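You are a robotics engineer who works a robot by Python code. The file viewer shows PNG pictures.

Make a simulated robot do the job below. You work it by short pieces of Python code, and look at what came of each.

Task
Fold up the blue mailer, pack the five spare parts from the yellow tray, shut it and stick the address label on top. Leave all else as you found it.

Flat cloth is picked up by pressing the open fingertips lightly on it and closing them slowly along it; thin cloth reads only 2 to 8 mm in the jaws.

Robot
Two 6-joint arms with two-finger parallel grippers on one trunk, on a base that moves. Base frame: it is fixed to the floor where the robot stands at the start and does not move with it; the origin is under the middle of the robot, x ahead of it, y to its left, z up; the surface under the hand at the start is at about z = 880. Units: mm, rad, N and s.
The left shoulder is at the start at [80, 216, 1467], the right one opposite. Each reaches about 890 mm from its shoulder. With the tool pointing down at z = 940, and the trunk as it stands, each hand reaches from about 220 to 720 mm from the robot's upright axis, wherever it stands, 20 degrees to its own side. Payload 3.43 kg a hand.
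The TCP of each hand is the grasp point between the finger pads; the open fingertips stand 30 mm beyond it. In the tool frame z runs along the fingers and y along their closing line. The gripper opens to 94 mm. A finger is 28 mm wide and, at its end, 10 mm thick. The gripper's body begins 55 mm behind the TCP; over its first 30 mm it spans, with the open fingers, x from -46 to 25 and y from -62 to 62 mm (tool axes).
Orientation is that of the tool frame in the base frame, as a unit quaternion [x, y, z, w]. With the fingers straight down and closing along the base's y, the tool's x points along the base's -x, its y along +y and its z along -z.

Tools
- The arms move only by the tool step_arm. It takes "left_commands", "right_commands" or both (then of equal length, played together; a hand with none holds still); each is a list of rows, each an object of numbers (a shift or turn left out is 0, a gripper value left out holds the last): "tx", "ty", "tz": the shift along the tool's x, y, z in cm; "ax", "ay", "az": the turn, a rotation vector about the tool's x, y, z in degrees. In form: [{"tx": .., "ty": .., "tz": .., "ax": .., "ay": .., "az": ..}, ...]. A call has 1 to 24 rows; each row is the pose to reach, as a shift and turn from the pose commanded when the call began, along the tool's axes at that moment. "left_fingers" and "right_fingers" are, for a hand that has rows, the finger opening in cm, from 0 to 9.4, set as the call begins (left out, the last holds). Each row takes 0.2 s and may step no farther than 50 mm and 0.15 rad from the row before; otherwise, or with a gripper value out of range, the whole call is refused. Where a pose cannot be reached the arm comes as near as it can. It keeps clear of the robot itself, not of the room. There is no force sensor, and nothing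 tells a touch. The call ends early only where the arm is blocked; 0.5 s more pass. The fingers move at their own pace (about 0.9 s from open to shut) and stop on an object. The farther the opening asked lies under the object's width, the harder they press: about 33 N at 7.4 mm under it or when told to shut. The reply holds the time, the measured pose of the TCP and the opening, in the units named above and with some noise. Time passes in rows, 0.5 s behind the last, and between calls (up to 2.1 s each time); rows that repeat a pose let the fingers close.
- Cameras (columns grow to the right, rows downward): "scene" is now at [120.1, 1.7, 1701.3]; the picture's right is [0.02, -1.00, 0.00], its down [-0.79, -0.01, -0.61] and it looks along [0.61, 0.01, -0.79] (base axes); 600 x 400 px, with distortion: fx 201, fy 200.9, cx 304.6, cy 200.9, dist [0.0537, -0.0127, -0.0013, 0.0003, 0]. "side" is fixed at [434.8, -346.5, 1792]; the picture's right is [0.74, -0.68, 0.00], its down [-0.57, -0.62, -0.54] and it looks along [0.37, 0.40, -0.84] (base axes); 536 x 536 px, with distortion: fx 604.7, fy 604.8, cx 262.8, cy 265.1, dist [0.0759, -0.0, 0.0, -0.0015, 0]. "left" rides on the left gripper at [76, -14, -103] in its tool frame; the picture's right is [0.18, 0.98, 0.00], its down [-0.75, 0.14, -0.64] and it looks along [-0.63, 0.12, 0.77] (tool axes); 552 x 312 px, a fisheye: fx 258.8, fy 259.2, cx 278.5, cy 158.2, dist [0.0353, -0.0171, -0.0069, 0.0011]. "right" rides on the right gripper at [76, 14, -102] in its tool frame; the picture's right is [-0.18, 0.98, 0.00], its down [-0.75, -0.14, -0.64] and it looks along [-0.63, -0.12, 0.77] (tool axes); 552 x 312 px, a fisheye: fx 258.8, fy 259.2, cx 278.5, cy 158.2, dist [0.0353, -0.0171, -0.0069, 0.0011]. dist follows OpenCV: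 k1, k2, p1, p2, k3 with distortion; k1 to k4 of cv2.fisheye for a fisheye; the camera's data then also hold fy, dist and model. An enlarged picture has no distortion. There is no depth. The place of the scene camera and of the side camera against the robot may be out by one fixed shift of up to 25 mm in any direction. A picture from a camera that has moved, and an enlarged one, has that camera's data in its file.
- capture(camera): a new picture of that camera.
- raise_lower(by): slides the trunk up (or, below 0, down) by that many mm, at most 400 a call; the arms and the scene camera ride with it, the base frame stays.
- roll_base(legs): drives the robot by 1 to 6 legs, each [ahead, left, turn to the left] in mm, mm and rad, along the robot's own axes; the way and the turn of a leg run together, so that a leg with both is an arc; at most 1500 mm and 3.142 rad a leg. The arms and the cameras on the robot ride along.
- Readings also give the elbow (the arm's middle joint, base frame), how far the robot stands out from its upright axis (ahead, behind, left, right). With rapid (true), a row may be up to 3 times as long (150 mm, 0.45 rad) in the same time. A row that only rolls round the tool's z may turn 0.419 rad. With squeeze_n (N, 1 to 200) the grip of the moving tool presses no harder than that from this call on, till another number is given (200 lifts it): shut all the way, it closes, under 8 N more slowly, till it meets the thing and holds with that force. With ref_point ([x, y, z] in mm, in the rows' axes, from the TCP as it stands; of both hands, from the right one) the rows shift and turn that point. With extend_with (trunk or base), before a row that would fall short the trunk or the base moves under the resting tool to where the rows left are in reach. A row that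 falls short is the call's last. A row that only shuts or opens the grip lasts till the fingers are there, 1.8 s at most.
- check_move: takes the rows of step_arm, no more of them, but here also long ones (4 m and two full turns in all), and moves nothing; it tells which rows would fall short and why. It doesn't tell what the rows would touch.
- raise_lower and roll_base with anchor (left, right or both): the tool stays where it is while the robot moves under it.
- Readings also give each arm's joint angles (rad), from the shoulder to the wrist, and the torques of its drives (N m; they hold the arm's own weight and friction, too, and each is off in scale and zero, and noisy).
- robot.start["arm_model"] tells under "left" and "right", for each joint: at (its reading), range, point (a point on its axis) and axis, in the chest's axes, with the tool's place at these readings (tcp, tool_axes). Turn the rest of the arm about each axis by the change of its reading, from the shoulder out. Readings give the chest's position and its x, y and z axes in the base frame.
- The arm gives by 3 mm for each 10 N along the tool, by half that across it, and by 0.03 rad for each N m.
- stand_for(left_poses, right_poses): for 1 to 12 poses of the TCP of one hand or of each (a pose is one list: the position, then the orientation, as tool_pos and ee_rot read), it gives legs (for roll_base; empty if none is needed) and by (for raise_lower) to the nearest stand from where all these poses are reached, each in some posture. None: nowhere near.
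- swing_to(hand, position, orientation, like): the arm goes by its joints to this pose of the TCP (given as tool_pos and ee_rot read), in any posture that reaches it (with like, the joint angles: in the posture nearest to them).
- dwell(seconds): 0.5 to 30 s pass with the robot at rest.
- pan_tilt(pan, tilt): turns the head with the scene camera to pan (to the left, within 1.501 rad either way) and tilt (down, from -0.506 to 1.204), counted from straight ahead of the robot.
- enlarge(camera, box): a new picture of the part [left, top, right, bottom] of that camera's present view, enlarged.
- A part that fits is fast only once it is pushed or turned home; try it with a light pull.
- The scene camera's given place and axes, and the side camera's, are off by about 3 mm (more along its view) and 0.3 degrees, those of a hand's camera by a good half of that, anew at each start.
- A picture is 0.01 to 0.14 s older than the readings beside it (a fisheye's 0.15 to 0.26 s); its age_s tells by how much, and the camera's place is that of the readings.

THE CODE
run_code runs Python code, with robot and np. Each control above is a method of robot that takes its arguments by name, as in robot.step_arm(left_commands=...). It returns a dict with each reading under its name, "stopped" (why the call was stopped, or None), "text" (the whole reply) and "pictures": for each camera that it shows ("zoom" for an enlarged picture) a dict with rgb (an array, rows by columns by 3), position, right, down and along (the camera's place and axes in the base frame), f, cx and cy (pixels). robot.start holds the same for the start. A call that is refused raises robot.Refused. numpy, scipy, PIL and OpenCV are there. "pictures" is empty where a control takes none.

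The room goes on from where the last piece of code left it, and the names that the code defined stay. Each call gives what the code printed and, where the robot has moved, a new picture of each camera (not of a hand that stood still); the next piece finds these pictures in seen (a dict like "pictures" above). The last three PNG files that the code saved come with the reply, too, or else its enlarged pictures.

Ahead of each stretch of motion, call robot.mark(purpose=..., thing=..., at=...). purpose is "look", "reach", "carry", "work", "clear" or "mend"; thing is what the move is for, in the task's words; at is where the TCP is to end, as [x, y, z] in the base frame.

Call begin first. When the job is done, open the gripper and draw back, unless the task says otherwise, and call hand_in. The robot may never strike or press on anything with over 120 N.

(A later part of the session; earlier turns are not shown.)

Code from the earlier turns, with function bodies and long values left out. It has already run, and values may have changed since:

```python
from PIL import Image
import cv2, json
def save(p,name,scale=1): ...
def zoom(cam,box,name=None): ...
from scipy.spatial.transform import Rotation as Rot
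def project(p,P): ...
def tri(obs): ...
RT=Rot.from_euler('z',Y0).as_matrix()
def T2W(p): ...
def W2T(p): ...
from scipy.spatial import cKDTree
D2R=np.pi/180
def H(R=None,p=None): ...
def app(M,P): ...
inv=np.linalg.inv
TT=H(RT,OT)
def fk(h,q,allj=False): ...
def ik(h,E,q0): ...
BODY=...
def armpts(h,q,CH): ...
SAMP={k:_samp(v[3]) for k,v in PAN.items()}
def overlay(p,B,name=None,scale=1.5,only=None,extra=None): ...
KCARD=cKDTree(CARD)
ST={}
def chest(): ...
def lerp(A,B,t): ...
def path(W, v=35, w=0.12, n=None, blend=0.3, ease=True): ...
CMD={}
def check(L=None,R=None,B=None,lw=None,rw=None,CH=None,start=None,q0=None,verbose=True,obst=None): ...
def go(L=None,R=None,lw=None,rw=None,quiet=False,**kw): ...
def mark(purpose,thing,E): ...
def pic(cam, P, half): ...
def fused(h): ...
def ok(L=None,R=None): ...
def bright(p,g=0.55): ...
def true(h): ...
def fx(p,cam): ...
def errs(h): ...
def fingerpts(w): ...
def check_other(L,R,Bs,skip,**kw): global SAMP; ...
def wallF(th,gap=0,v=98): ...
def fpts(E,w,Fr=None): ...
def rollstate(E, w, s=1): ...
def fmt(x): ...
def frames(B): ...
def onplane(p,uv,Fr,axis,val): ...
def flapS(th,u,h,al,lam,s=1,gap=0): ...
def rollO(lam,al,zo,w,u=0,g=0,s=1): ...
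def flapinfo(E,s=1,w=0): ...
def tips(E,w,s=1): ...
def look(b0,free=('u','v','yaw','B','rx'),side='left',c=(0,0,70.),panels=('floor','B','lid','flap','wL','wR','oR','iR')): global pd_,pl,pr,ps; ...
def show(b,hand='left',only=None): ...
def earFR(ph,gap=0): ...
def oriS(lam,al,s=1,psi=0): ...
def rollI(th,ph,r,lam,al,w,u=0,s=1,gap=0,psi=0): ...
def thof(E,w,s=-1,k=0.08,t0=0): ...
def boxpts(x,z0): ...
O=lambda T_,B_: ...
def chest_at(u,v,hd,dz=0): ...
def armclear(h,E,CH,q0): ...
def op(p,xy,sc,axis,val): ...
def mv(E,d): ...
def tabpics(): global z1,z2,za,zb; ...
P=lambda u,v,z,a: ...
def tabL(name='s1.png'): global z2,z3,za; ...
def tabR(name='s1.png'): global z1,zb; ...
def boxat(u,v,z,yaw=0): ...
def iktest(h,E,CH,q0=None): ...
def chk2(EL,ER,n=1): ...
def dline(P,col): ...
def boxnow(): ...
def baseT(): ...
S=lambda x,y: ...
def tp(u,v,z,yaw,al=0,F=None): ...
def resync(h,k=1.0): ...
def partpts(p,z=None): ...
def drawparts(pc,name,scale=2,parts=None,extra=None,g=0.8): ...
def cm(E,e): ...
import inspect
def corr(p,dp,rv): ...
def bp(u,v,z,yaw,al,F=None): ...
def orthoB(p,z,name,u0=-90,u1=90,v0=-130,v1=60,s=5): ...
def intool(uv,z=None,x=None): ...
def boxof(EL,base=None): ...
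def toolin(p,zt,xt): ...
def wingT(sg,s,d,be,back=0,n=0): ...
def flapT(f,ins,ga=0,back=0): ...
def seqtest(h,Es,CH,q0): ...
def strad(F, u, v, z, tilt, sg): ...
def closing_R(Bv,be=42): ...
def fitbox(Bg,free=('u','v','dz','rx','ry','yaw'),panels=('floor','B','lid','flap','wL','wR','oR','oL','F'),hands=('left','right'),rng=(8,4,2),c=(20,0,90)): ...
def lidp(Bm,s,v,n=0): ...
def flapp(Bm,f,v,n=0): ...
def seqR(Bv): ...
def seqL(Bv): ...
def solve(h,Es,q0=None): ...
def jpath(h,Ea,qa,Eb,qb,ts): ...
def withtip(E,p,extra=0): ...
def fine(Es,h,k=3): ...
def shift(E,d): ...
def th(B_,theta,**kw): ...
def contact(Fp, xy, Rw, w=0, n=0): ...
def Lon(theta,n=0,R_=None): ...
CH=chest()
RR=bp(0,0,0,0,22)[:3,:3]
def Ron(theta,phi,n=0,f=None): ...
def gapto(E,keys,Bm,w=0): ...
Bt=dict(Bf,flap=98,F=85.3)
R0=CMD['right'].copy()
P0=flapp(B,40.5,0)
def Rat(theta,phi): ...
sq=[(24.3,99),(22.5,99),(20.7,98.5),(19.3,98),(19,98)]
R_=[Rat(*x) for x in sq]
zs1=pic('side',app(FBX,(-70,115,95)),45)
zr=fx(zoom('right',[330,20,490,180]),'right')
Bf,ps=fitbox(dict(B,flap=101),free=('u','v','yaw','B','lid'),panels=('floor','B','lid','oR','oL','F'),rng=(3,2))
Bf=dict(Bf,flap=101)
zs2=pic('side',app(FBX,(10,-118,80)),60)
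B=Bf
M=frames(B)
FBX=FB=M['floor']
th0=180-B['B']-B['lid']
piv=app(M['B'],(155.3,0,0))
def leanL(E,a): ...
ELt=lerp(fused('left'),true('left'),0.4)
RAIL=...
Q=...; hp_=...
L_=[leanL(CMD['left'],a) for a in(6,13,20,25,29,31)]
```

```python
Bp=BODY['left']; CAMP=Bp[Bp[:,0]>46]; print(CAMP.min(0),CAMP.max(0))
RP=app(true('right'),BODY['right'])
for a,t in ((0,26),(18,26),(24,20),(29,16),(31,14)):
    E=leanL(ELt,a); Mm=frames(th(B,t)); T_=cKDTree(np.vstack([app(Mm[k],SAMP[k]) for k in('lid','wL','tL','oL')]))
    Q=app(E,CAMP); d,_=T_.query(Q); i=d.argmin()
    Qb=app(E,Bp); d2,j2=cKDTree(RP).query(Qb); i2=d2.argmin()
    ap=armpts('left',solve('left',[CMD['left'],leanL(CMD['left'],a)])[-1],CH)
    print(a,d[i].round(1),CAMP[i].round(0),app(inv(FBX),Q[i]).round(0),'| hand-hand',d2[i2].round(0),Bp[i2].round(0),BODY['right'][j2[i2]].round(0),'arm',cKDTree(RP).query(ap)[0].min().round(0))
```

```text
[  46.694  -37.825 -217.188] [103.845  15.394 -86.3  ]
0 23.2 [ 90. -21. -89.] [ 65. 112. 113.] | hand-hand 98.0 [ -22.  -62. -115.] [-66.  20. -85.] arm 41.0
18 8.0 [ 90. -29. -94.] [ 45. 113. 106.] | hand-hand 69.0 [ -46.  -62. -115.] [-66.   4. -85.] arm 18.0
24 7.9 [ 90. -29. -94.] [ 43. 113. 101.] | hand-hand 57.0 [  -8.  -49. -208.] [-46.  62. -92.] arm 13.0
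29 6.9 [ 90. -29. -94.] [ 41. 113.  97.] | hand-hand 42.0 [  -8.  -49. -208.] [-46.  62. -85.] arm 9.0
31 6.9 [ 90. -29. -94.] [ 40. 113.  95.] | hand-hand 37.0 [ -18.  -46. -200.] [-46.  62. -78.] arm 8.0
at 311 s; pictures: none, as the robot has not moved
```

```python
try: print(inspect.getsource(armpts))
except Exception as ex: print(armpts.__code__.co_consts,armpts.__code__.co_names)
RA=np.vstack([armpts('right',np.array(ST['right_joint angles']),CH),RP]); TR=cKDTree(RA)
for a,dz_ in ((29,0),(22,7),(18,11),(14,15)):
    E=leanL(ELt@H(None,[0,0,dz_/0.866]),a); Q=app(inv(FBX)@E,RAIL); an=np.degrees(np.arctan2(Q[:,2]-hp_[2],hp_[0]-Q[:,0])); t=an.min()
    Mm=frames(th(B,t+1)); T_=cKDTree(np.vstack([app(Mm[k],SAMP[k]) for k in('lid','wL','tL','oL')]))
    ap=np.vstack([armpts('left',solve('left',[CMD['left'],E])[-1],CH),app(E,Bp)]); d,j=TR.query(ap); i=d.argmin()
    print(a,dz_,'theta',t.round(1),'cam',T_.query(app(E,CAMP))[0].min().round(1),'arm',d[i].round(0),app(inv(FBX),ap[i]).round(0),app(inv(FBX),RA[j[i]]).round(0),'wrist',app(inv(FBX)@E,(0,0,-205)).round(0))
print('R wrist',app(inv(FBX)@true('right'),(0,0,-205)).round(0),'elbows',app(inv(FBX),np.array(ST['left_elbow'])).round(0) if 'left_elbow' in ST else list(ST))
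```

```text
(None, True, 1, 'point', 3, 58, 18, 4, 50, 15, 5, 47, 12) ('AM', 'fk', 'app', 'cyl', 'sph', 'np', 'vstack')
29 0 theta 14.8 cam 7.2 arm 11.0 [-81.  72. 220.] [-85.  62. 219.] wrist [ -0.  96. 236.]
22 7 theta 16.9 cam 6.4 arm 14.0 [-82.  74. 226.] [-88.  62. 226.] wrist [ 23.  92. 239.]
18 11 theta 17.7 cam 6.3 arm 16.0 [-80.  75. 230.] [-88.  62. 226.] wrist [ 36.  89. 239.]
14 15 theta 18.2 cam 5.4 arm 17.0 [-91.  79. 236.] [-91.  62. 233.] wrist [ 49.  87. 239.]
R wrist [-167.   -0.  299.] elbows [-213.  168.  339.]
at 311 s; pictures: none, as the robot has not moved
```

```python
L_=[leanL(CMD['left'],a) for a in(4,10,16,20,23,26,28.5)]
mark('work','blue mailer',L_[-1])
go(L_,None)
print(errs('left'),errs('right'))
Bf,ps=fitbox(th(B,17,flap=92),free=('u','v','yaw','B','lid'),panels=('floor','B','lid','oR','oL','F'),rng=(8,4,2)); print(180-Bf['B']-Bf['lid'],flapp(Bf,69,0))
overlay(ps[1],Bf,'b.png',2); zs1=pic('side',app(FBX,(-70,115,95)),45); overlay(zs1,Bf,'a.png',1.3,only=['F','flap','lid'])
zr=fx(zoom('right',[330,20,490,180]),'right'); overlay(zr,Bf,'c.png',1.3,only=['F','flap','lid'])
```

```text
left tip [146.  -82.1  69.1] err [1.1 1.7 1.9] rot err [ 0.14  0.44 -0.33] w 0.0 tq [-0.08, 9.51, 0.29, 6.1, 0.03, 0.2, -0.32]
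right tip [-44.  -61.2  82.3] err [-0.5 -0.7 -2.1] rot err [0.09 0.12 0.31] w 0.0 tq [0.06, 12.61, 0.08, 7.22, -0.82, 0.88, 0.0]
[[-0.271  0.559 -0.245]
 [ 0.893  0.977  1.834]
 [ 1.348  1.728  1.996]] [[-2.105 -0.084 -2.808]
 [-1.128 -0.506 -1.149]
 [-0.463 -0.831 -2.078]]
{'u': (35.6, 0.1), 'v': (-62.04, 0.1), 'yaw': (0.08, 0.1), 'B': (84.28, 0.2), 'lid': (75.61, 0.7)} n 487 med 0.51
20.11 [-81.082   0.     64.513]
at 313 s; pictures: scene, left, side, b.png, a.png, c.png
```

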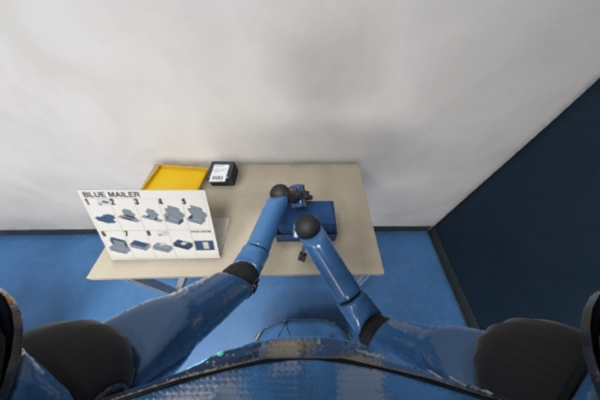

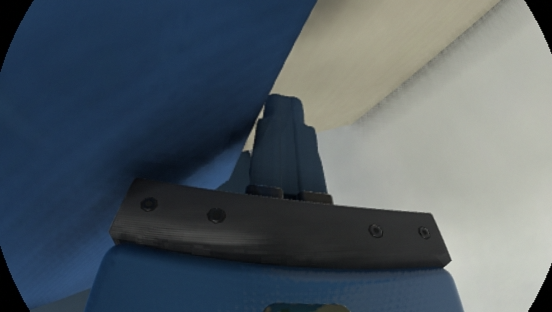

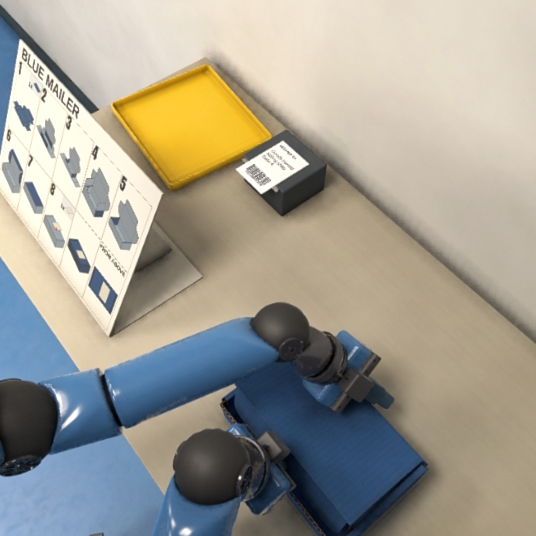

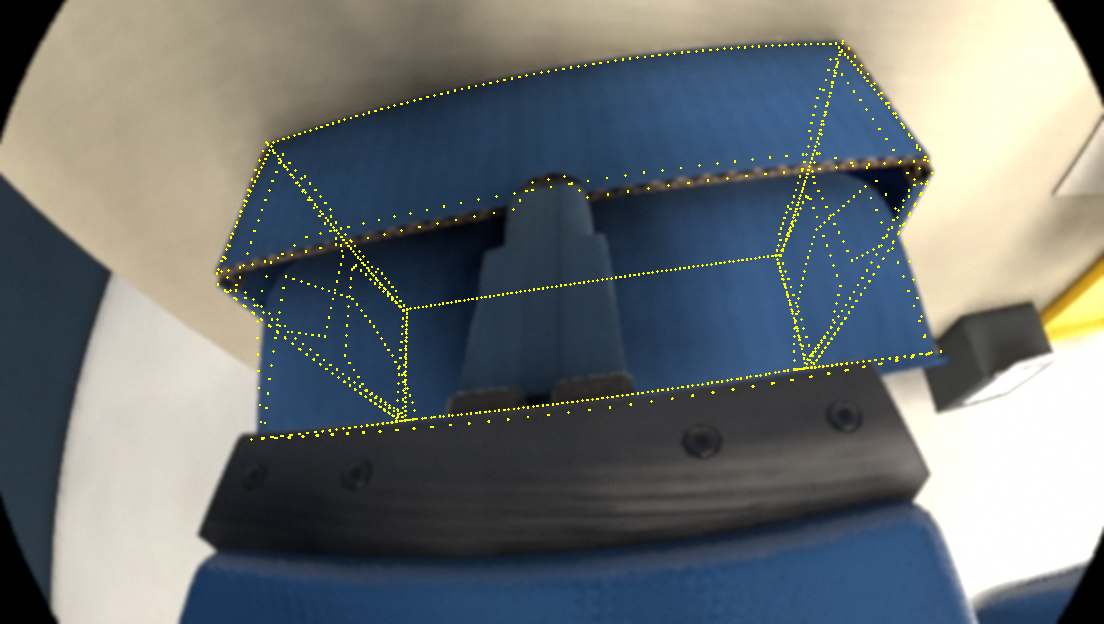

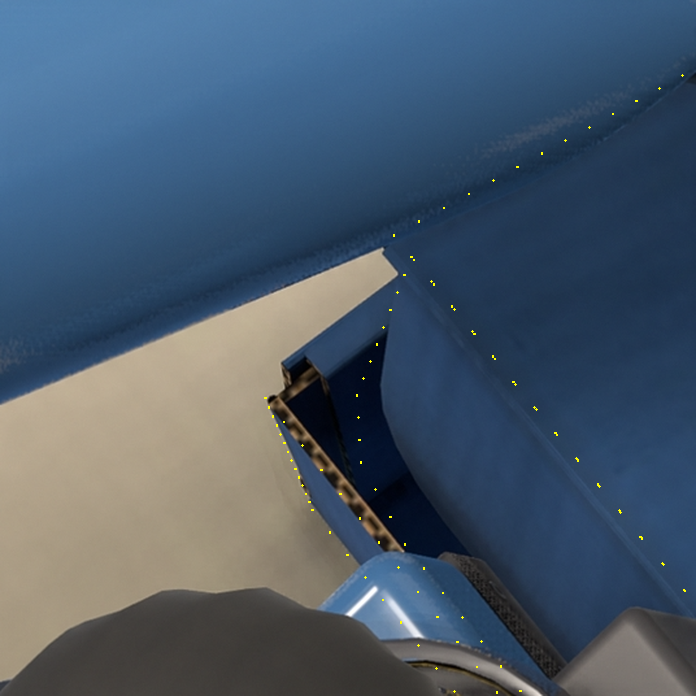

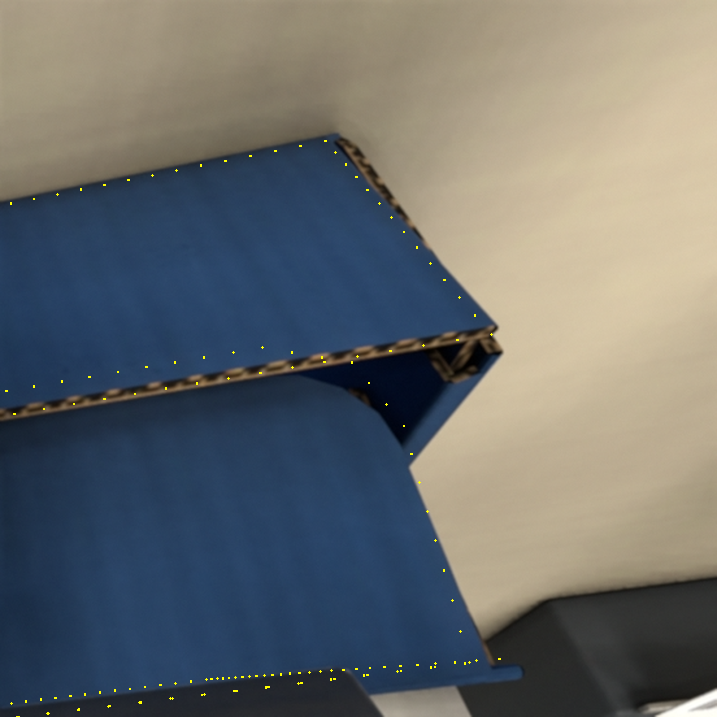

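```python
B=dict(Bf,lid=76.0,flap=88); M=frames(B); FBX=FB=M['floor']; th0=180-B['B']-B['lid']
eR=np.array([-1.0,-0.5,-2.0])
def Rlid(theta,n=0,s=128,v=-15): return cm(contact(frames(th(B,theta))['lid'],(155.3+s,v),RR,0,n),eR)
W=[CMD['right'],shift(CMD['right'],(-16,0,6)),shift(CMD['right'],(-12,-5,58)),Rlid(th0,22,138),Rlid(th0,3)]
R_=path(W,v=22,blend=0.4)
print([app(inv(FBX),app(a,(0,0,30))).round(0).tolist() for a in R_])
f_=fine(R_,'right'); check(None,f_[3:],B,start={'left':CMD['left'],'right':f_[2]})
print([round(gapto(E,['flap','lid','F'],B),1) for E in f_])
R2=[Rlid(t) for t in(17,13,9,5,2,0,-1)]
check_other(None,R2,[th(B,t) for t in(17,13,9,5,2,0,-1)],['lid','wL','B'],start={'left':CMD['left'],'right':R_[-1]}); print(ok(None,R_+R2))
```

```text
[[-88.0, 1.0, 90.0], [-93.0, -0.0, 109.0], [-87.0, -3.0, 126.0], [-72.0, -6.0, 138.0], [-55.0, -9.0, 147.0], [-36.0, -12.0, 146.0], [-19.0, -14.0, 138.0], [-18.0, -14.0, 131.0]]
n=21 arm-arm 0.5@19; left -dq -0.02@0; left body-box 0.42@20 lid; left body-z 87.53@20; left fing-box 0.51@0 lid; left jointmargin 1.04@0 j5; left tip-z 58.39@20; right -dq -0.06@0; right body-box 66.19@0 lid; right fing-box 6.11@0 flap; right jointmargin 0.24@10 j5; right tip-z 90.97@0
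[np.float64(1.2), np.float64(0.3), np.float64(2.5), np.float64(6.1), np.float64(10.0), np.float64(13.8), np.float64(14.0), np.float64(14.4), np.float64(14.6), np.float64(11.9), np.float64(11.8), np.float64(13.9), np.float64(14.5), np.float64(15.2), np.float64(15.8), np.float64(13.1), np.float64(12.9), np.float64(14.7), np.float64(14.1), np.float64(13.6), np.float64(13.0), np.float64(10.9), np.float64(8.5), np.float64(6.2)]
n=7 arm-arm 1.3@0; left -dq -0.02@0; left body-box 22.61@0 iL; left body-z 87.53@6; left fing-box 62.17@0 floor; left jointmargin 1.04@0 j5; left tip-z 58.39@6; right -dq -0.14@0; right body-box 71.22@0 flap; right fing-box 23.36@0 flap; right jointmargin 0.35@0 j5; right tip-z 77.19@6
True
at 313 s; pictures: scene, side
```

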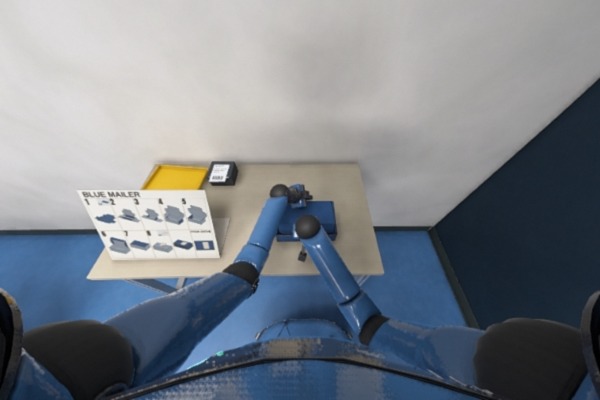

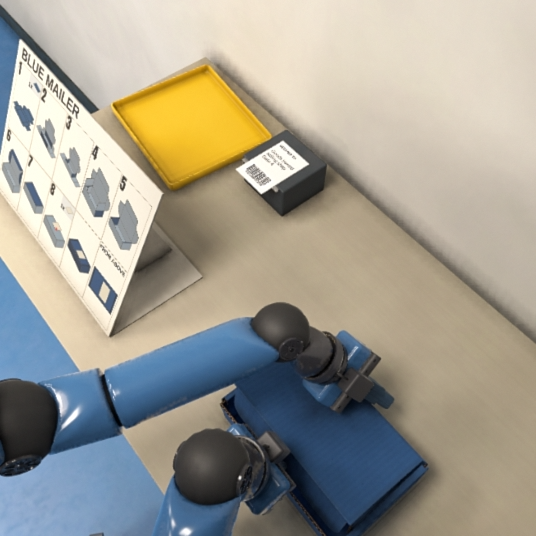

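```python
zl1=pic('side',T2W(np.array([290,372,65.])),45); zl2=pic('scene',T2W(np.array([290,372,65.])),26); save(zl2,'b.png')
def whitequad(p,thr=0.72):
    im=p['rgb'].astype(float); g=im.min(2); m=(g>thr*np.percentile(g,97)).astype(np.uint8)
    m=cv2.morphologyEx(m,cv2.MORPH_CLOSE,np.ones((9,9),np.uint8))
    n,lab,st,_=cv2.connectedComponentsWithStats(m); c=project(p,T2W(np.array([320,372,72.]))); k=lab[int(c[1]),int(c[0])]
    cn=max(cv2.findContours((lab==k).astype(np.uint8),cv2.RETR_EXTERNAL,cv2.CHAIN_APPROX_NONE)[0],key=len)[:,0].astype(float)
    return cn
print(KCARD.data.shape); KT=np.array([W2T(q) for q in KCARD.data[::5]])
for z0,z1 in((0,10),(10,60),(60,120),(120,200)):
    m=(KT[:,2]>=z0)&(KT[:,2]<z1)&(KT[:,0]>-113+0.572*KT[:,2]+12); print(z0,z1,(KT[m].min(0).round(0),KT[m].max(0).round(0)) if m.any() else None)
def labelE(u,v,z,psi,side,pitch=0,F=None):
    c,s_=np.cos(psi*D2R),np.sin(psi*D2R); E=toolin([0,0,0],[c,s_,0],[-s_*side,c*side,0])
    return (TT if F is None else F)@H(Rot.from_euler('y',pitch,degrees=True).as_matrix(),[u,v,z])@E
bt=baseT()
for side in (1,-1):
  for psi in (30,38):
    for dz in (-90,-130):
        CHx=chest_at(bt[0],bt[1],bt[2],dz); best=None
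        for q0 in ([0,0.5,0,1.0,-2.2,-1.0,1.0],[0,0.5,0,1.0,-2.2,-1.0,-2.0],[0,0.5,0,1.0,-2.2,-1.0,2.8],[0,0.5,0,1.0,0.9,1.0,0.9],[0,0.5,0,1.0,0.9,1.0,-2.2]):
            E=labelE(256,350,69,psi,side); q,err,mg,cl=armclear('left',E,CHx,np.array(q0,float))
            if err<1: print(side,psi,dz,q[[0,1,3,4,5,6]].round(2),round(cl))
print(ST['left_joint angles'])
zc=pic('scene',T2W(np.array([-80,400,70.])),45); save(zc,'a.png')
```

```text
(5450, 3)
0 10 (array([-97., 294.,   0.]), array([ 79., 706.,   3.]))
10 60 None
60 120 None
120 200 None
1 30 -90 [ 0.14  0.49  0.79 -2.17 -0.48  0.66] 29
1 30 -90 [ 0.14  0.49  0.79 -2.17 -0.48  0.66] 29
1 30 -90 [ 0.14  0.49  0.79 -2.17 -0.48  0.66] 29
1 30 -90 [0.14 0.49 0.79 0.97 0.48 3.8 ] 29
1 30 -90 [ 0.14  0.49  0.79  0.97  0.48 -2.48] 29
1 30 -130 [ 0.14  0.44  1.01 -1.85 -0.41  0.31] 30
1 30 -130 [ 0.14  0.44  1.01 -1.85 -0.41  0.31] 30
1 30 -130 [ 0.14  0.44  1.01 -1.85 -0.41  0.31] 30
1 30 -130 [0.14 0.44 1.02 1.29 0.41 3.45] 30
1 30 -130 [ 0.14  0.44  1.02  1.29  0.41 -2.84] 30
1 38 -90 [ 0.08  0.57  0.66 -2.04 -0.67  0.58] 32
1 38 -90 [ 0.08  0.57  0.66 -2.04 -0.67  0.58] 32
1 38 -90 [ 0.08  0.57  0.66 -2.04 -0.67  0.58] 32
1 38 -90 [0.08 0.57 0.66 1.1  0.67 3.72] 32
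1 38 -90 [ 0.08  0.57  0.66  1.1   0.67 -2.57] 32
1 38 -130 [ 0.08  0.5   0.92 -1.8  -0.6   0.28] 32
1 38 -130 [ 0.08  0.5   0.92 -1.8  -0.6   0.28] 32
1 38 -130 [ 0.08  0.5   0.92 -1.8  -0.6   0.28] 32
1 38 -130 [0.08 0.5  0.92 1.34 0.6  3.42] 32
1 38 -130 [ 0.08  0.5   0.92  1.34  0.6  -2.86] 32
-1 30 -90 [ 0.14  0.49  0.79 -2.17 -0.48  3.8 ] 29
-1 30 -90 [ 0.14  0.49  0.79 -2.17 -0.48 -2.48] 29
-1 30 -90 [ 0.14  0.49  0.79 -2.17 -0.48  3.8 ] 29
-1 30 -90 [0.14 0.49 0.79 0.97 0.48 0.66] 29
-1 30 -90 [0.14 0.49 0.79 0.97 0.48 0.66] 29
-1 30 -130 [ 0.14  0.44  1.01 -1.85 -0.41  3.45] 29
-1 30 -130 [ 0.14  0.44  1.01 -1.85 -0.41 -2.84] 29
-1 30 -130 [ 0.14  0.44  1.01 -1.85 -0.41  3.45] 29
-1 30 -130 [0.14 0.44 1.01 1.29 0.41 0.31] 29
-1 30 -130 [0.14 0.44 1.01 1.29 0.41 0.31] 29
-1 38 -90 [ 0.08  0.57  0.66 -2.04 -0.67  3.72] 35
-1 38 -90 [ 0.08  0.57  0.66 -2.04 -0.67 -2.57] 35
-1 38 -90 [ 0.08  0.57  0.66 -2.04 -0.67  3.72] 35
-1 38 -90 [0.08 0.57 0.66 1.1  0.67 0.58] 35
-1 38 -90 [0.08 0.57 0.66 1.1  0.67 0.58] 35
-1 38 -130 [ 0.08  0.5   0.92 -1.8  -0.6   3.42] 35
-1 38 -130 [ 0.08  0.5   0.92 -1.8  -0.6  -2.86] 35
-1 38 -130 [ 0.08  0.5   0.92 -1.8  -0.6   3.42] 35
-1 38 -130 [0.08 0.5  0.92 1.34 0.6  0.28] 35
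-1 38 -130 [0.08 0.5  0.92 1.34 0.6  0.28] 35
[-0.267, 0.401, 0.0, 1.203, 0.436, -0.979, -1.424]
at 313 s; pictures: b.png, a.png
```

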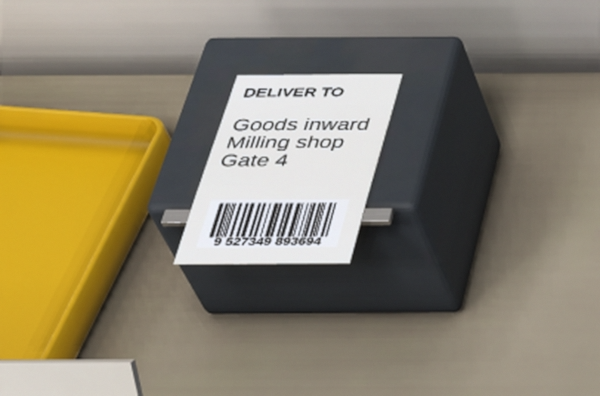

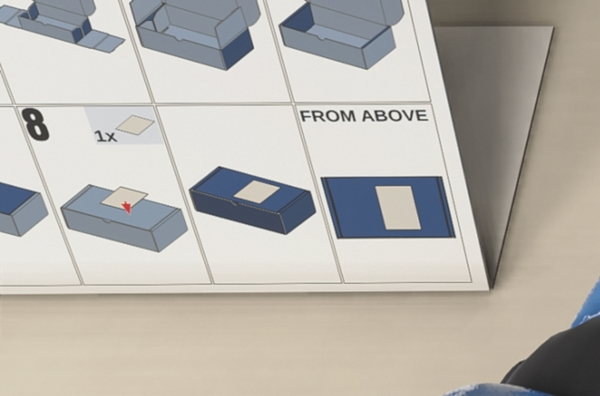

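```python
for psi in (30,38):
  for hd,dv in ((0,0),(-15,0),(-25,0)):
    for dz in (-110,0):
        CHx=chest_at(bt[0],bt[1]+dv,hd,dz)
        E=labelE(-36,-42,77+36,psi,1,20,F=FBX); q,err,mg=ik('left',inv(CHx)@E,np.array([-0.8,0,0,1.7,-1.6,-1.5,0.5]))[:3]
        ap=app(inv(CHx),armpts('left',q,CHx)); m=(np.abs(ap[:,1])<130)
        print(psi,hd,dz,q[[0,1,3,4,5,6]].round(2),round(err,1),'min ahead in front of trunk',ap[m][:,0].min().round(0) if m.any() else None)
print(robot.stand_for(left_poses=[list(E[:3,3])+list(Rot.from_matrix(E[:3,:3]).as_quat())])['text'][:300])
E2=labelE(256,350,69,34,1)
print(robot.stand_for(left_poses=[list(X[:3,3])+list(Rot.from_matrix(X[:3,:3]).as_quat()) for X in (E2,labelE(-36,-42,113,34,1,20,F=FBX))])['text'][:300])
```

```text
30 0 -110 [-1.    0.31  1.51 -1.27 -1.62 -0.42] 0.0 min ahead in front of trunk 68.0
30 0 0 [-1.    0.32  1.14 -1.27 -1.52 -0.08] 0.0 min ahead in front of trunk 69.0
30 -15 -110 [-0.81  0.16  1.7  -1.3  -1.71 -0.45] 0.0 min ahead in front of trunk 82.0
30 -15 0 [-0.81  0.16  1.36 -1.27 -1.61 -0.12] 0.0 min ahead in front of trunk 84.0
30 -25 -110 [-0.67  0.06  1.83 -1.31 -1.75 -0.47] 0.0 min ahead in front of trunk 97.0
30 -25 0 [-0.67  0.05  1.5  -1.27 -1.65 -0.13] 0.0 min ahead in front of trunk 100.0
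38 0 -110 [-1.    0.4   1.35 -1.32 -1.74 -0.36] 0.0 min ahead in front of trunk 67.0
38 0 0 [-1.    0.45  0.93 -1.28 -1.63  0.  ] 0.0 min ahead in front of trunk 69.0
38 -15 -110 [-0.8   0.25  1.57 -1.35 -1.82 -0.41] 0.0 min ahead in front of trunk 83.0
38 -15 0 [-0.8   0.26  1.2  -1.28 -1.72 -0.07] 0.0 min ahead in front of trunk 85.0
38 -25 -110 [-0.66  0.15  1.71 -1.36 -1.86 -0.44] 0.0 min ahead in front of trunk 98.0
38 -25 0 [-0.66  0.15  1.36 -1.28 -1.77 -0.1 ] 0.0 min ahead in front of trunk 98.0
legs: [[0.0, -75.0, 0.0]]
by: -300.0
legs: [[0.0, 0.0, -0.262]]
by: -300.0
at 313 s; pictures: scene, side
```

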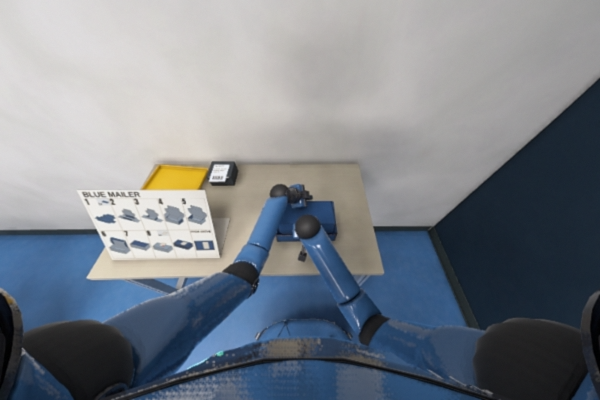

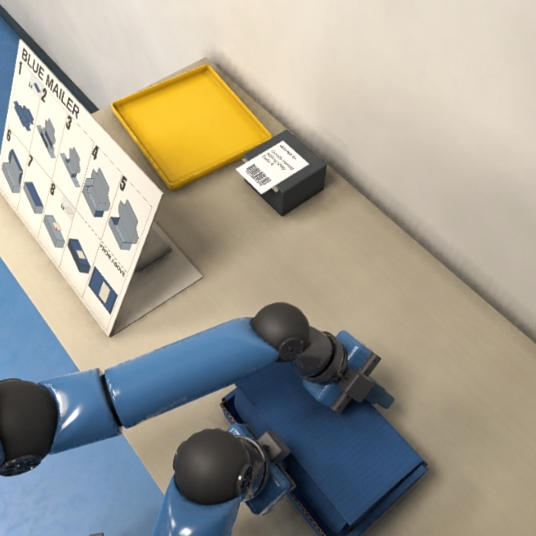

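```python
def Rlid(theta,n=0,s=128,v=-50): return cm(contact(frames(th(B,theta))['lid'],(155.3+s,v),RR,0,n),eR)
W=[CMD['right'],shift(CMD['right'],(-16,0,6)),shift(CMD['right'],(-12,-22,58)),Rlid(th0,20,140),Rlid(th0,2)]
R1=path(W,v=22,blend=0.4)
print([app(inv(FBX),app(a,(0,0,30))).round(0).tolist() for a in R1])
f_=fine(R1,'right'); check(None,f_[3:],B,start={'left':CMD['left'],'right':f_[2]})
PSI=34; DZ=110
Eh=labelE(256,350,69+DZ,PSI,1)@H(None,[0,0,-45])
CH=chest(); qh=ik('left',inv(CH)@Eh,np.array([0.1,0.5,0,1.0,-2.0,-0.6,0.6]))[0]
E1=shift(CMD['left'],(12,12,40)); q1=solve('left',[CMD['left'],E1])[-1]; print(q1.round(2),qh.round(2))
J=[]
for t in np.linspace(0,1,9)[1:-1]:
    q=q1+(qh-q1)*t; q[0]=q1[0]+(qh[0]-q1[0])*t**1.5; E=CH@fk('left',q); J.append(E); print(W2T(app(E,(0,0,30))).round(0),(RT.T@E[:3,2]).round(2))
L_=path([CMD['left'],E1]+J+[Eh],v=34,w=0.135,blend=0.4); n=len(L_); print(n)
ths=np.interp(np.arange(n),[0,1,7,n],[th0,th0-1,-1,-1]); R2=[Rlid(t) for t in ths]
check_other(L_,R2,[th(B,t) for t in ths],['lid'],start={'left':CMD['left'],'right':R1[-1]})
print([round(cKDTree(app(frames(th(B,t))['lid'],SAMP['lid'])).query(np.vstack([app(E,RAIL),app(E,CAMP),app(E,fingerpts(0))]))[0].min()) for E,t in zip(L_,ths)])
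print(ok([CMD['left']]*len(R1)+L_,R1+R2))
```

```text
[[-88.0, 1.0, 90.0], [-93.0, -6.0, 109.0], [-87.0, -15.0, 126.0], [-73.0, -25.0, 138.0], [-57.0, -35.0, 147.0], [-38.0, -43.0, 145.0], [-21.0, -49.0, 138.0], [-18.0, -49.0, 130.0]]
n=21 arm-arm 11.62@0; left -dq -0.02@0; left body-box 0.42@20 lid; left body-z 87.53@20; left fing-box 0.51@0 lid; left jointmargin 1.04@0 j5; left tip-z 58.39@20; right -dq -0.06@0; right body-box 66.77@0 lid; right fing-box 5.25@20 lid; right jointmargin 0.24@11 j5; right tip-z 91.51@0
[-0.24  0.42  0.    1.29  0.42 -1.08 -1.4 ] [ 0.06  0.34  0.    1.1  -1.79 -0.55  0.25]
[178. -10.  83.] [ 0.57 -0.26 -0.78]
[196.  57.  75.] [ 0.65 -0.03 -0.76]
[208. 123.  80.] [ 0.71  0.18 -0.68]
[216. 183.  97.] [ 0.75  0.36 -0.56]
[220. 234. 119.] [ 0.77  0.49 -0.41]
[221. 274. 143.] [ 0.79  0.56 -0.26]
[220. 304. 165.] [ 0.81  0.58 -0.11]
14
n=14 arm-arm 18.87@0; left -dq -0.28@12; left body-box 17.21@4 wL; left body-z 90.58@7; left card 37.41@13; left fing-box 10.58@0 B; left jointmargin 0.96@1 j5; left tip-z 70.88@5; right -dq -0.19@0; right body-box 70.08@0 flap; right fing-box 22.52@0 flap; right jointmargin 0.33@0 j5; right tip-z 77.19@13
[11, 29, 31, 27, 26, 33, 35, 54, 76, 93, 113, 137, 163, 175]
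True
at 313 s; pictures: scene, side
```

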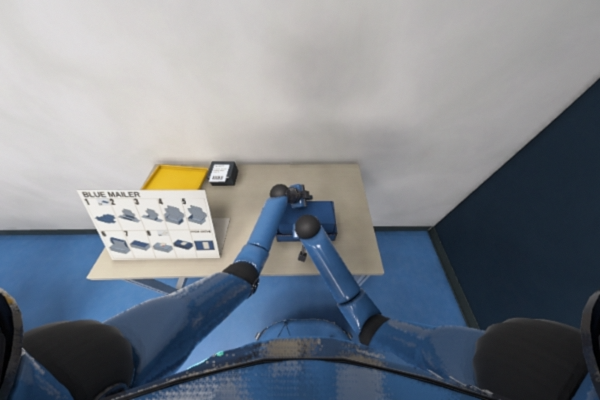

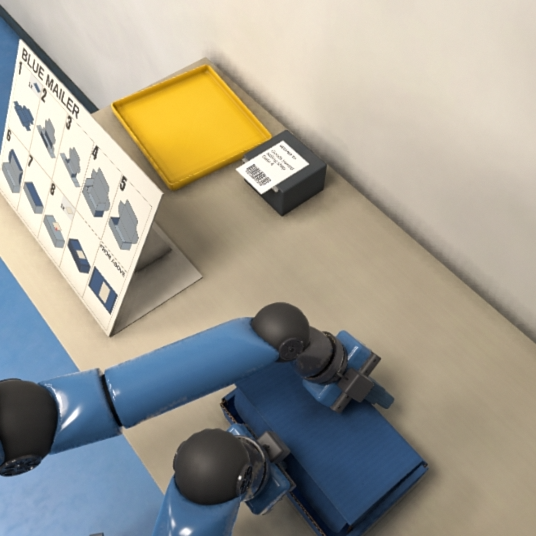

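```python
mark('reach','blue mailer',R1[-1])
go(None,R1)
print(errs('right'))
Bf,ps=fitbox(th(B,20,flap=86),free=('u','v','yaw','B','lid'),panels=('floor','B','lid','oR','oL','F'),rng=(5,3,2)); print(180-Bf['B']-Bf['lid'],flapp(Bf,69,0))
overlay(ps[1],Bf,'b.png',2); zs1=pic('side',app(FBX,(-70,115,95)),45); overlay(zs1,Bf,'a.png',1.3,only=['F','flap','lid'])
```

```text
left tip [146.  -81.9  68.9] err [1.1 1.9 1.6] rot err [ 0.21  0.48 -0.23] w 0.0 tq [-1.04, 10.74, 0.79, 5.6, 0.37, 0.26, -0.3]
right tip [  16.9 -110.3  126.5] err [-0.3  1.2 -3.2] rot err [0.14 0.1  0.35] w 0.0 tq [-0.44, 13.71, -0.09, 6.26, -0.44, 0.48, -0.03]
[[ 0.297 -1.04  -3.101]
 [ 1.797 -0.432 -3.249]
 [-0.24   1.07  -3.143]]
{'u': (36.51, 0.1), 'v': (-62.12, 0.2), 'yaw': (0.25, 0.1), 'B': (85.12, 0.2), 'lid': (77.68, 0.3)} n 331 med 0.4
17.19999999999999 [-88.195   0.     58.45 ]
at 315 s; pictures: scene, right, side, b.png, a.png
```

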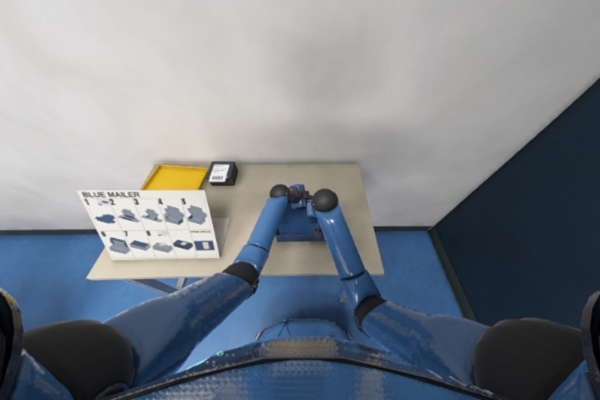

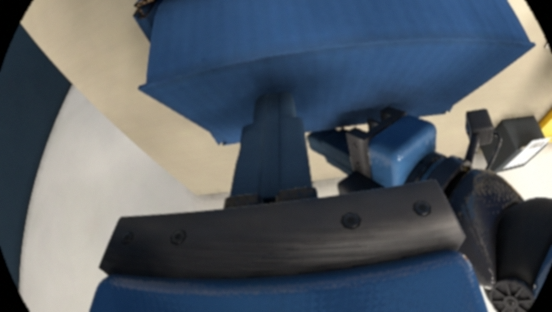

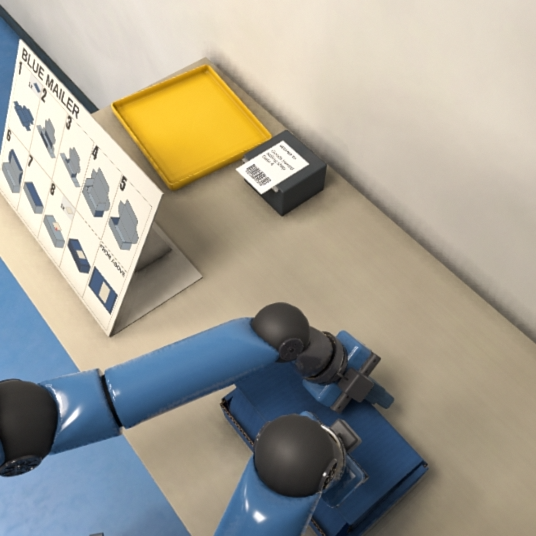

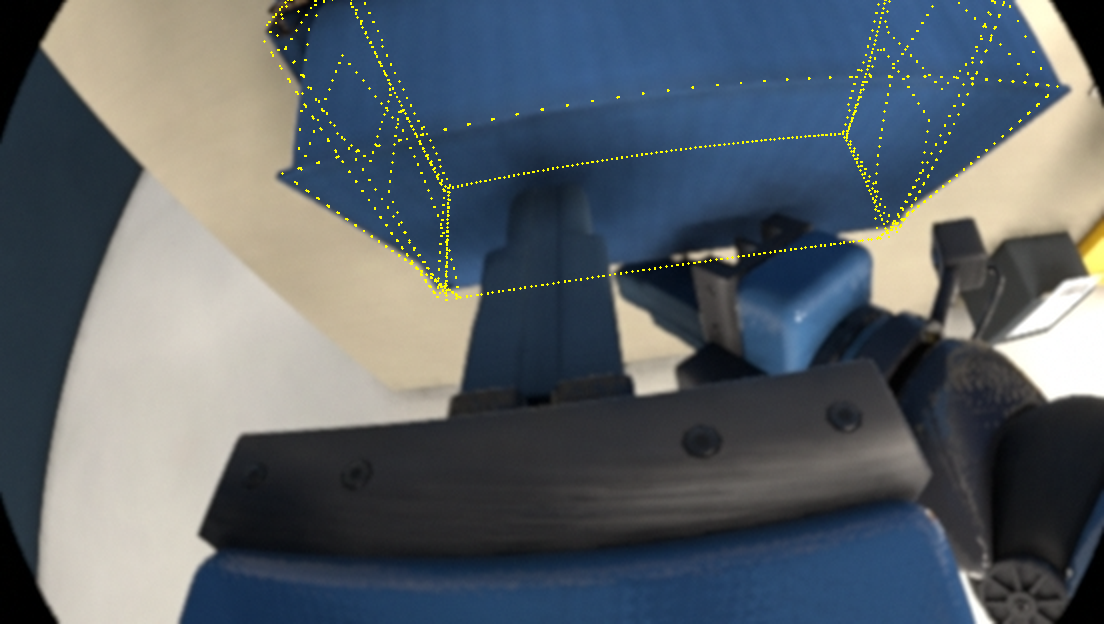

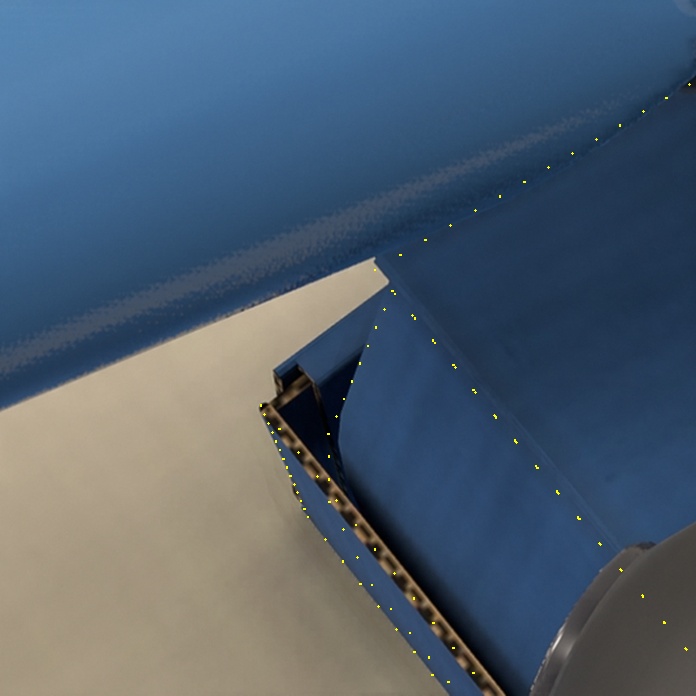

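```python
ths=np.interp(np.arange(n),[0,1,8,n],[th0-1,th0-3,0,0]); R2=[Rlid(t) for t in ths]
mark('work','blue mailer',R2[-1])
go(L_,R2,lw=26)
print(errs('right'),errs('left'))
Bf,ps=fitbox(th(B,0.5,flap=81,F=85),free=('u','v','yaw','B','lid','F'),panels=('floor','B','lid','oR','oL','F'),rng=(5,3,2),hands=('right',)); print(180-Bf['B']-Bf['lid'],flapp(Bf,69,0))
overlay(ps[2],Bf,'b.png',1.5); zs1=pic('side',app(FBX,(-70,115,75)),45); overlay(zs1,Bf,'a.png',1.3,only=['F','flap','lid'])
Q=app(inv(frames(Bf)['floor'])@lerp(fused('right'),true('right'),0.4),fingerpts(0)); print(Q[Q[:,2].argmin()].round(1))
```

```text
left tip [219.6 326.2 176.6] err [ 0.9  1.4 -2.4] rot err [-0.39  0.38 -0.25] w 26.0 tq [-0.08, 13.59, 0.5, 7.85, -0.71, -0.14, -0.27]
right tip [   8.7 -112.6   82.5] err [ 0.2 -1.1 -2.2] rot err [0.15 0.02 0.25] w 0.0 tq [-0.37, 10.93, -0.34, 5.57, -0.31, 0.2, -0.02]
[[-0.495 -0.241 -2.083]
 [ 1.919 -0.909 -1.805]
 [ 0.163 -1.214 -2.172]] [[ 1.458 -0.443 -3.7  ]
 [ 1.49  -0.242 -3.756]
 [ 0.841  1.496 -2.099]]
{'u': (36.33, 0.1), 'v': (-61.99, 0.2), 'yaw': (0.49, 0.1), 'B': (85.63, 0.1), 'lid': (89.26, 0.3), 'F': (83.23, 0.2)} n 572 med 0.3
5.109999999999999 [-87.098  -0.     23.729]
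[-40.7 -54.1  77.4]
at 318 s; pictures: scene, right, left, side, b.png, a.png
```

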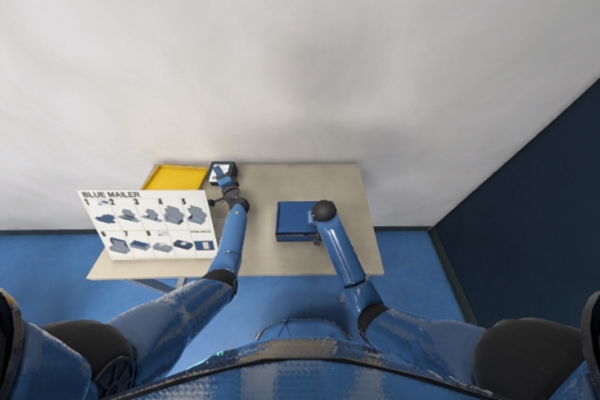

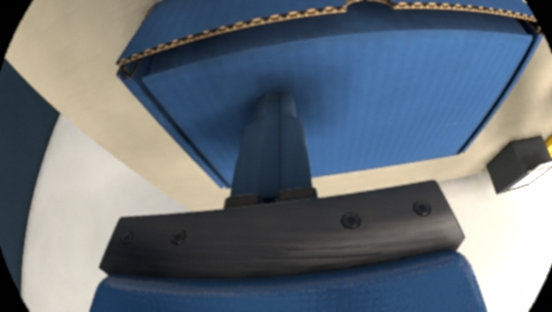

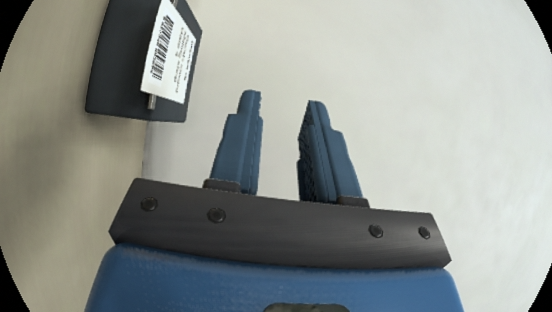

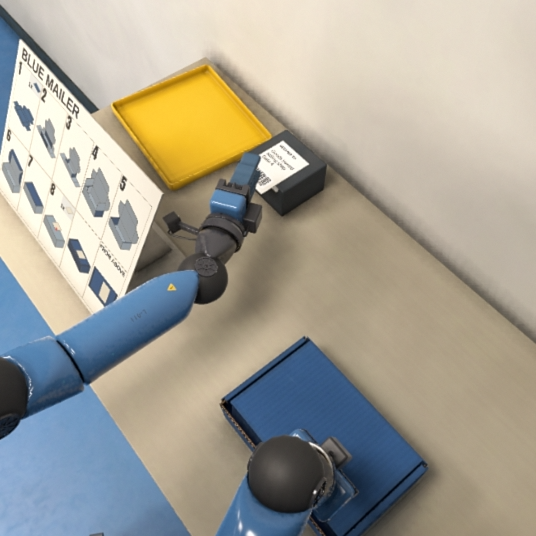

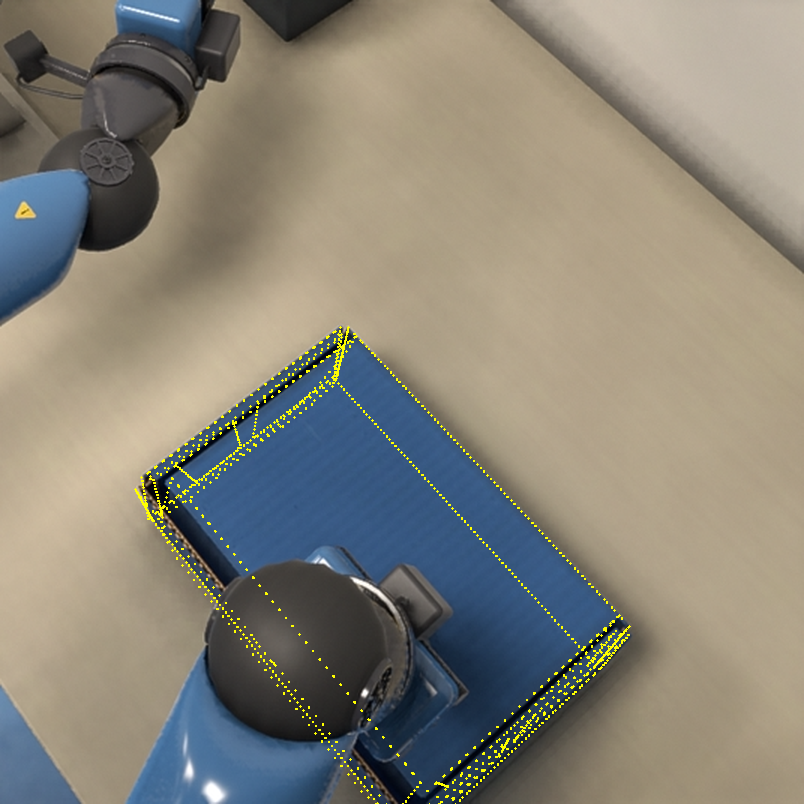

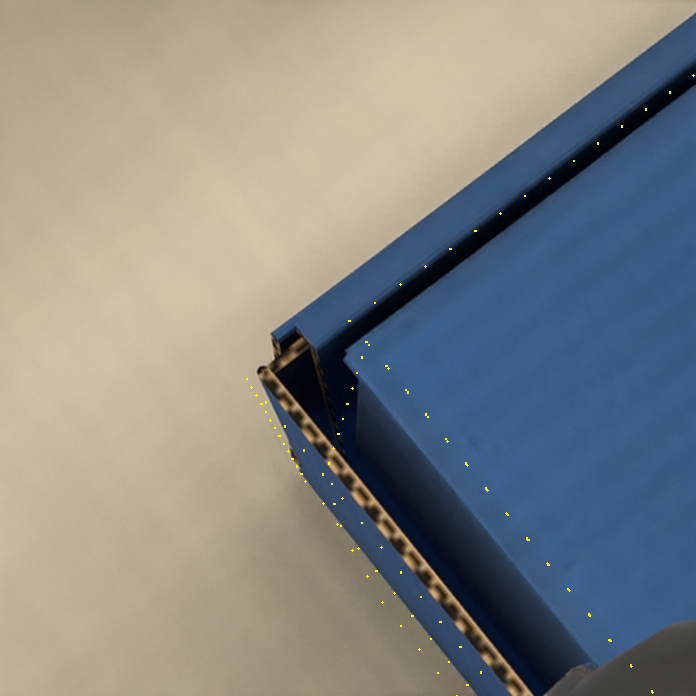

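```python
B=th(dict(Bf,F=85,flap=81),0.5); M=frames(B); FBX=FB=M['floor']
zA=pic('side',app(FBX,(-70,115,75)),45); zB=pic('scene',app(FBX,(-70,115,75)),17); zC=fx(zoom('right',[470,0,552,82]),'right')
for z,n in((zA,'a.png'),(zB,'b.png'),(zC,'c.png')): Image.fromarray(bright(z,0.65)).save(n)
```

```text
at 318 s; pictures: a.png, b.png, c.png
```

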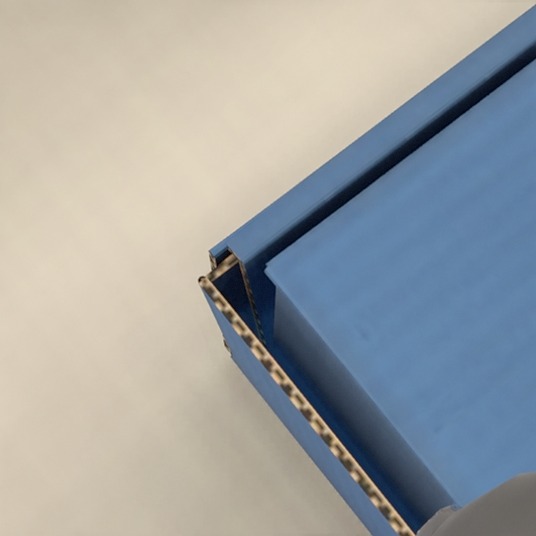

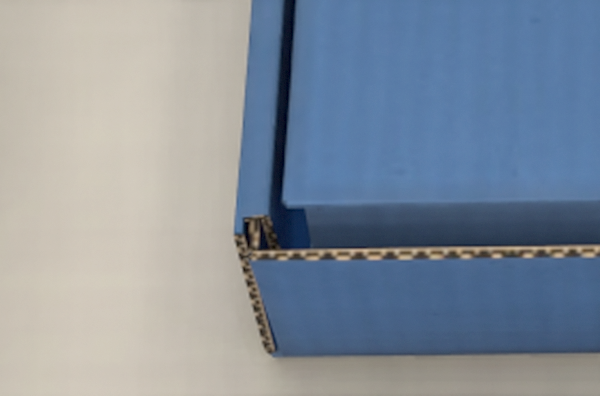

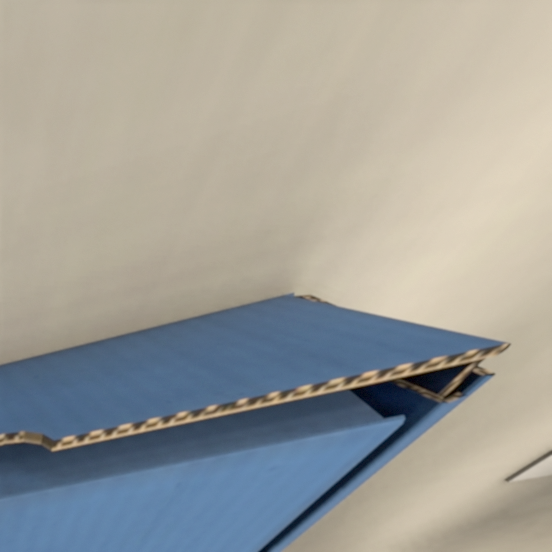

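```python
for nm,a,b,c in (('lid',(266,264),(283,203),(405,417)),('strip inner',(230,246),(267,216),(443,402)),('front top',(200,281),(243,256),(510,345))):
    X,res=tri([(zA,a),(zB,b),(zC,c)]); print(nm,app(inv(FBX),X).round(1),res, app(inv(FBX),tri([(zA,a),(zC,c)])[0]).round(1))
```

```text
lid [-72. 117.  76.] [1.7 0.3 1.7] [-72.2 116.7  76.2]
strip inner [-75.9 122.7  77.5] [2.1 1.9 1. ] [-74.9 125.7  75. ]
front top [-86.5 125.   75.3] [2.2 1.5 1.4] [-87.3 122.9  76.8]
at 318 s; pictures: none, as the robot has not moved
```

```python
Ep=shift(CMD['right'],(0,0,-2.5)); Epark=bp(15,-70,222,0,36)
R_=[Ep,Ep]+path([Ep,shift(Ep,(0,0,25)),Epark],v=30,blend=0.4)
assert ok(None,R_)
mark('work','blue mailer',Ep)
go(None,R_[:2],quiet=True)
mark('clear','blue mailer',Epark)
go(None,R_[2:])
zA=pic('side',app(FBX,(-70,115,75)),45); zB=pic('scene',app(FBX,(-70,115,75)),17)
for z,n_ in((zA,'a.png'),(zB,'b.png')): Image.fromarray(bright(z,0.65)).save(n_)
save(pic('side',app(FBX,(0,0,75)),140),'c.png')
```

```text
left tip [219.8 325.4 173.6] err [ 1.1  0.5 -5.4] rot err [-0.22  0.45 -0.22] w 26.0 tq [0.15, 13.38, 1.12, 8.01, -0.71, 0.04, -0.27]
right tip [  51.  -135.6  219.2] err [-1.  -3.8 -2.8] rot err [0.18 0.32 0.19] w 0.0 tq [-1.0, 12.53, 0.15, 5.92, -0.43, 0.68, 0.0]
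at 320 s; pictures: scene, right, side, a.png, b.png, c.png
```

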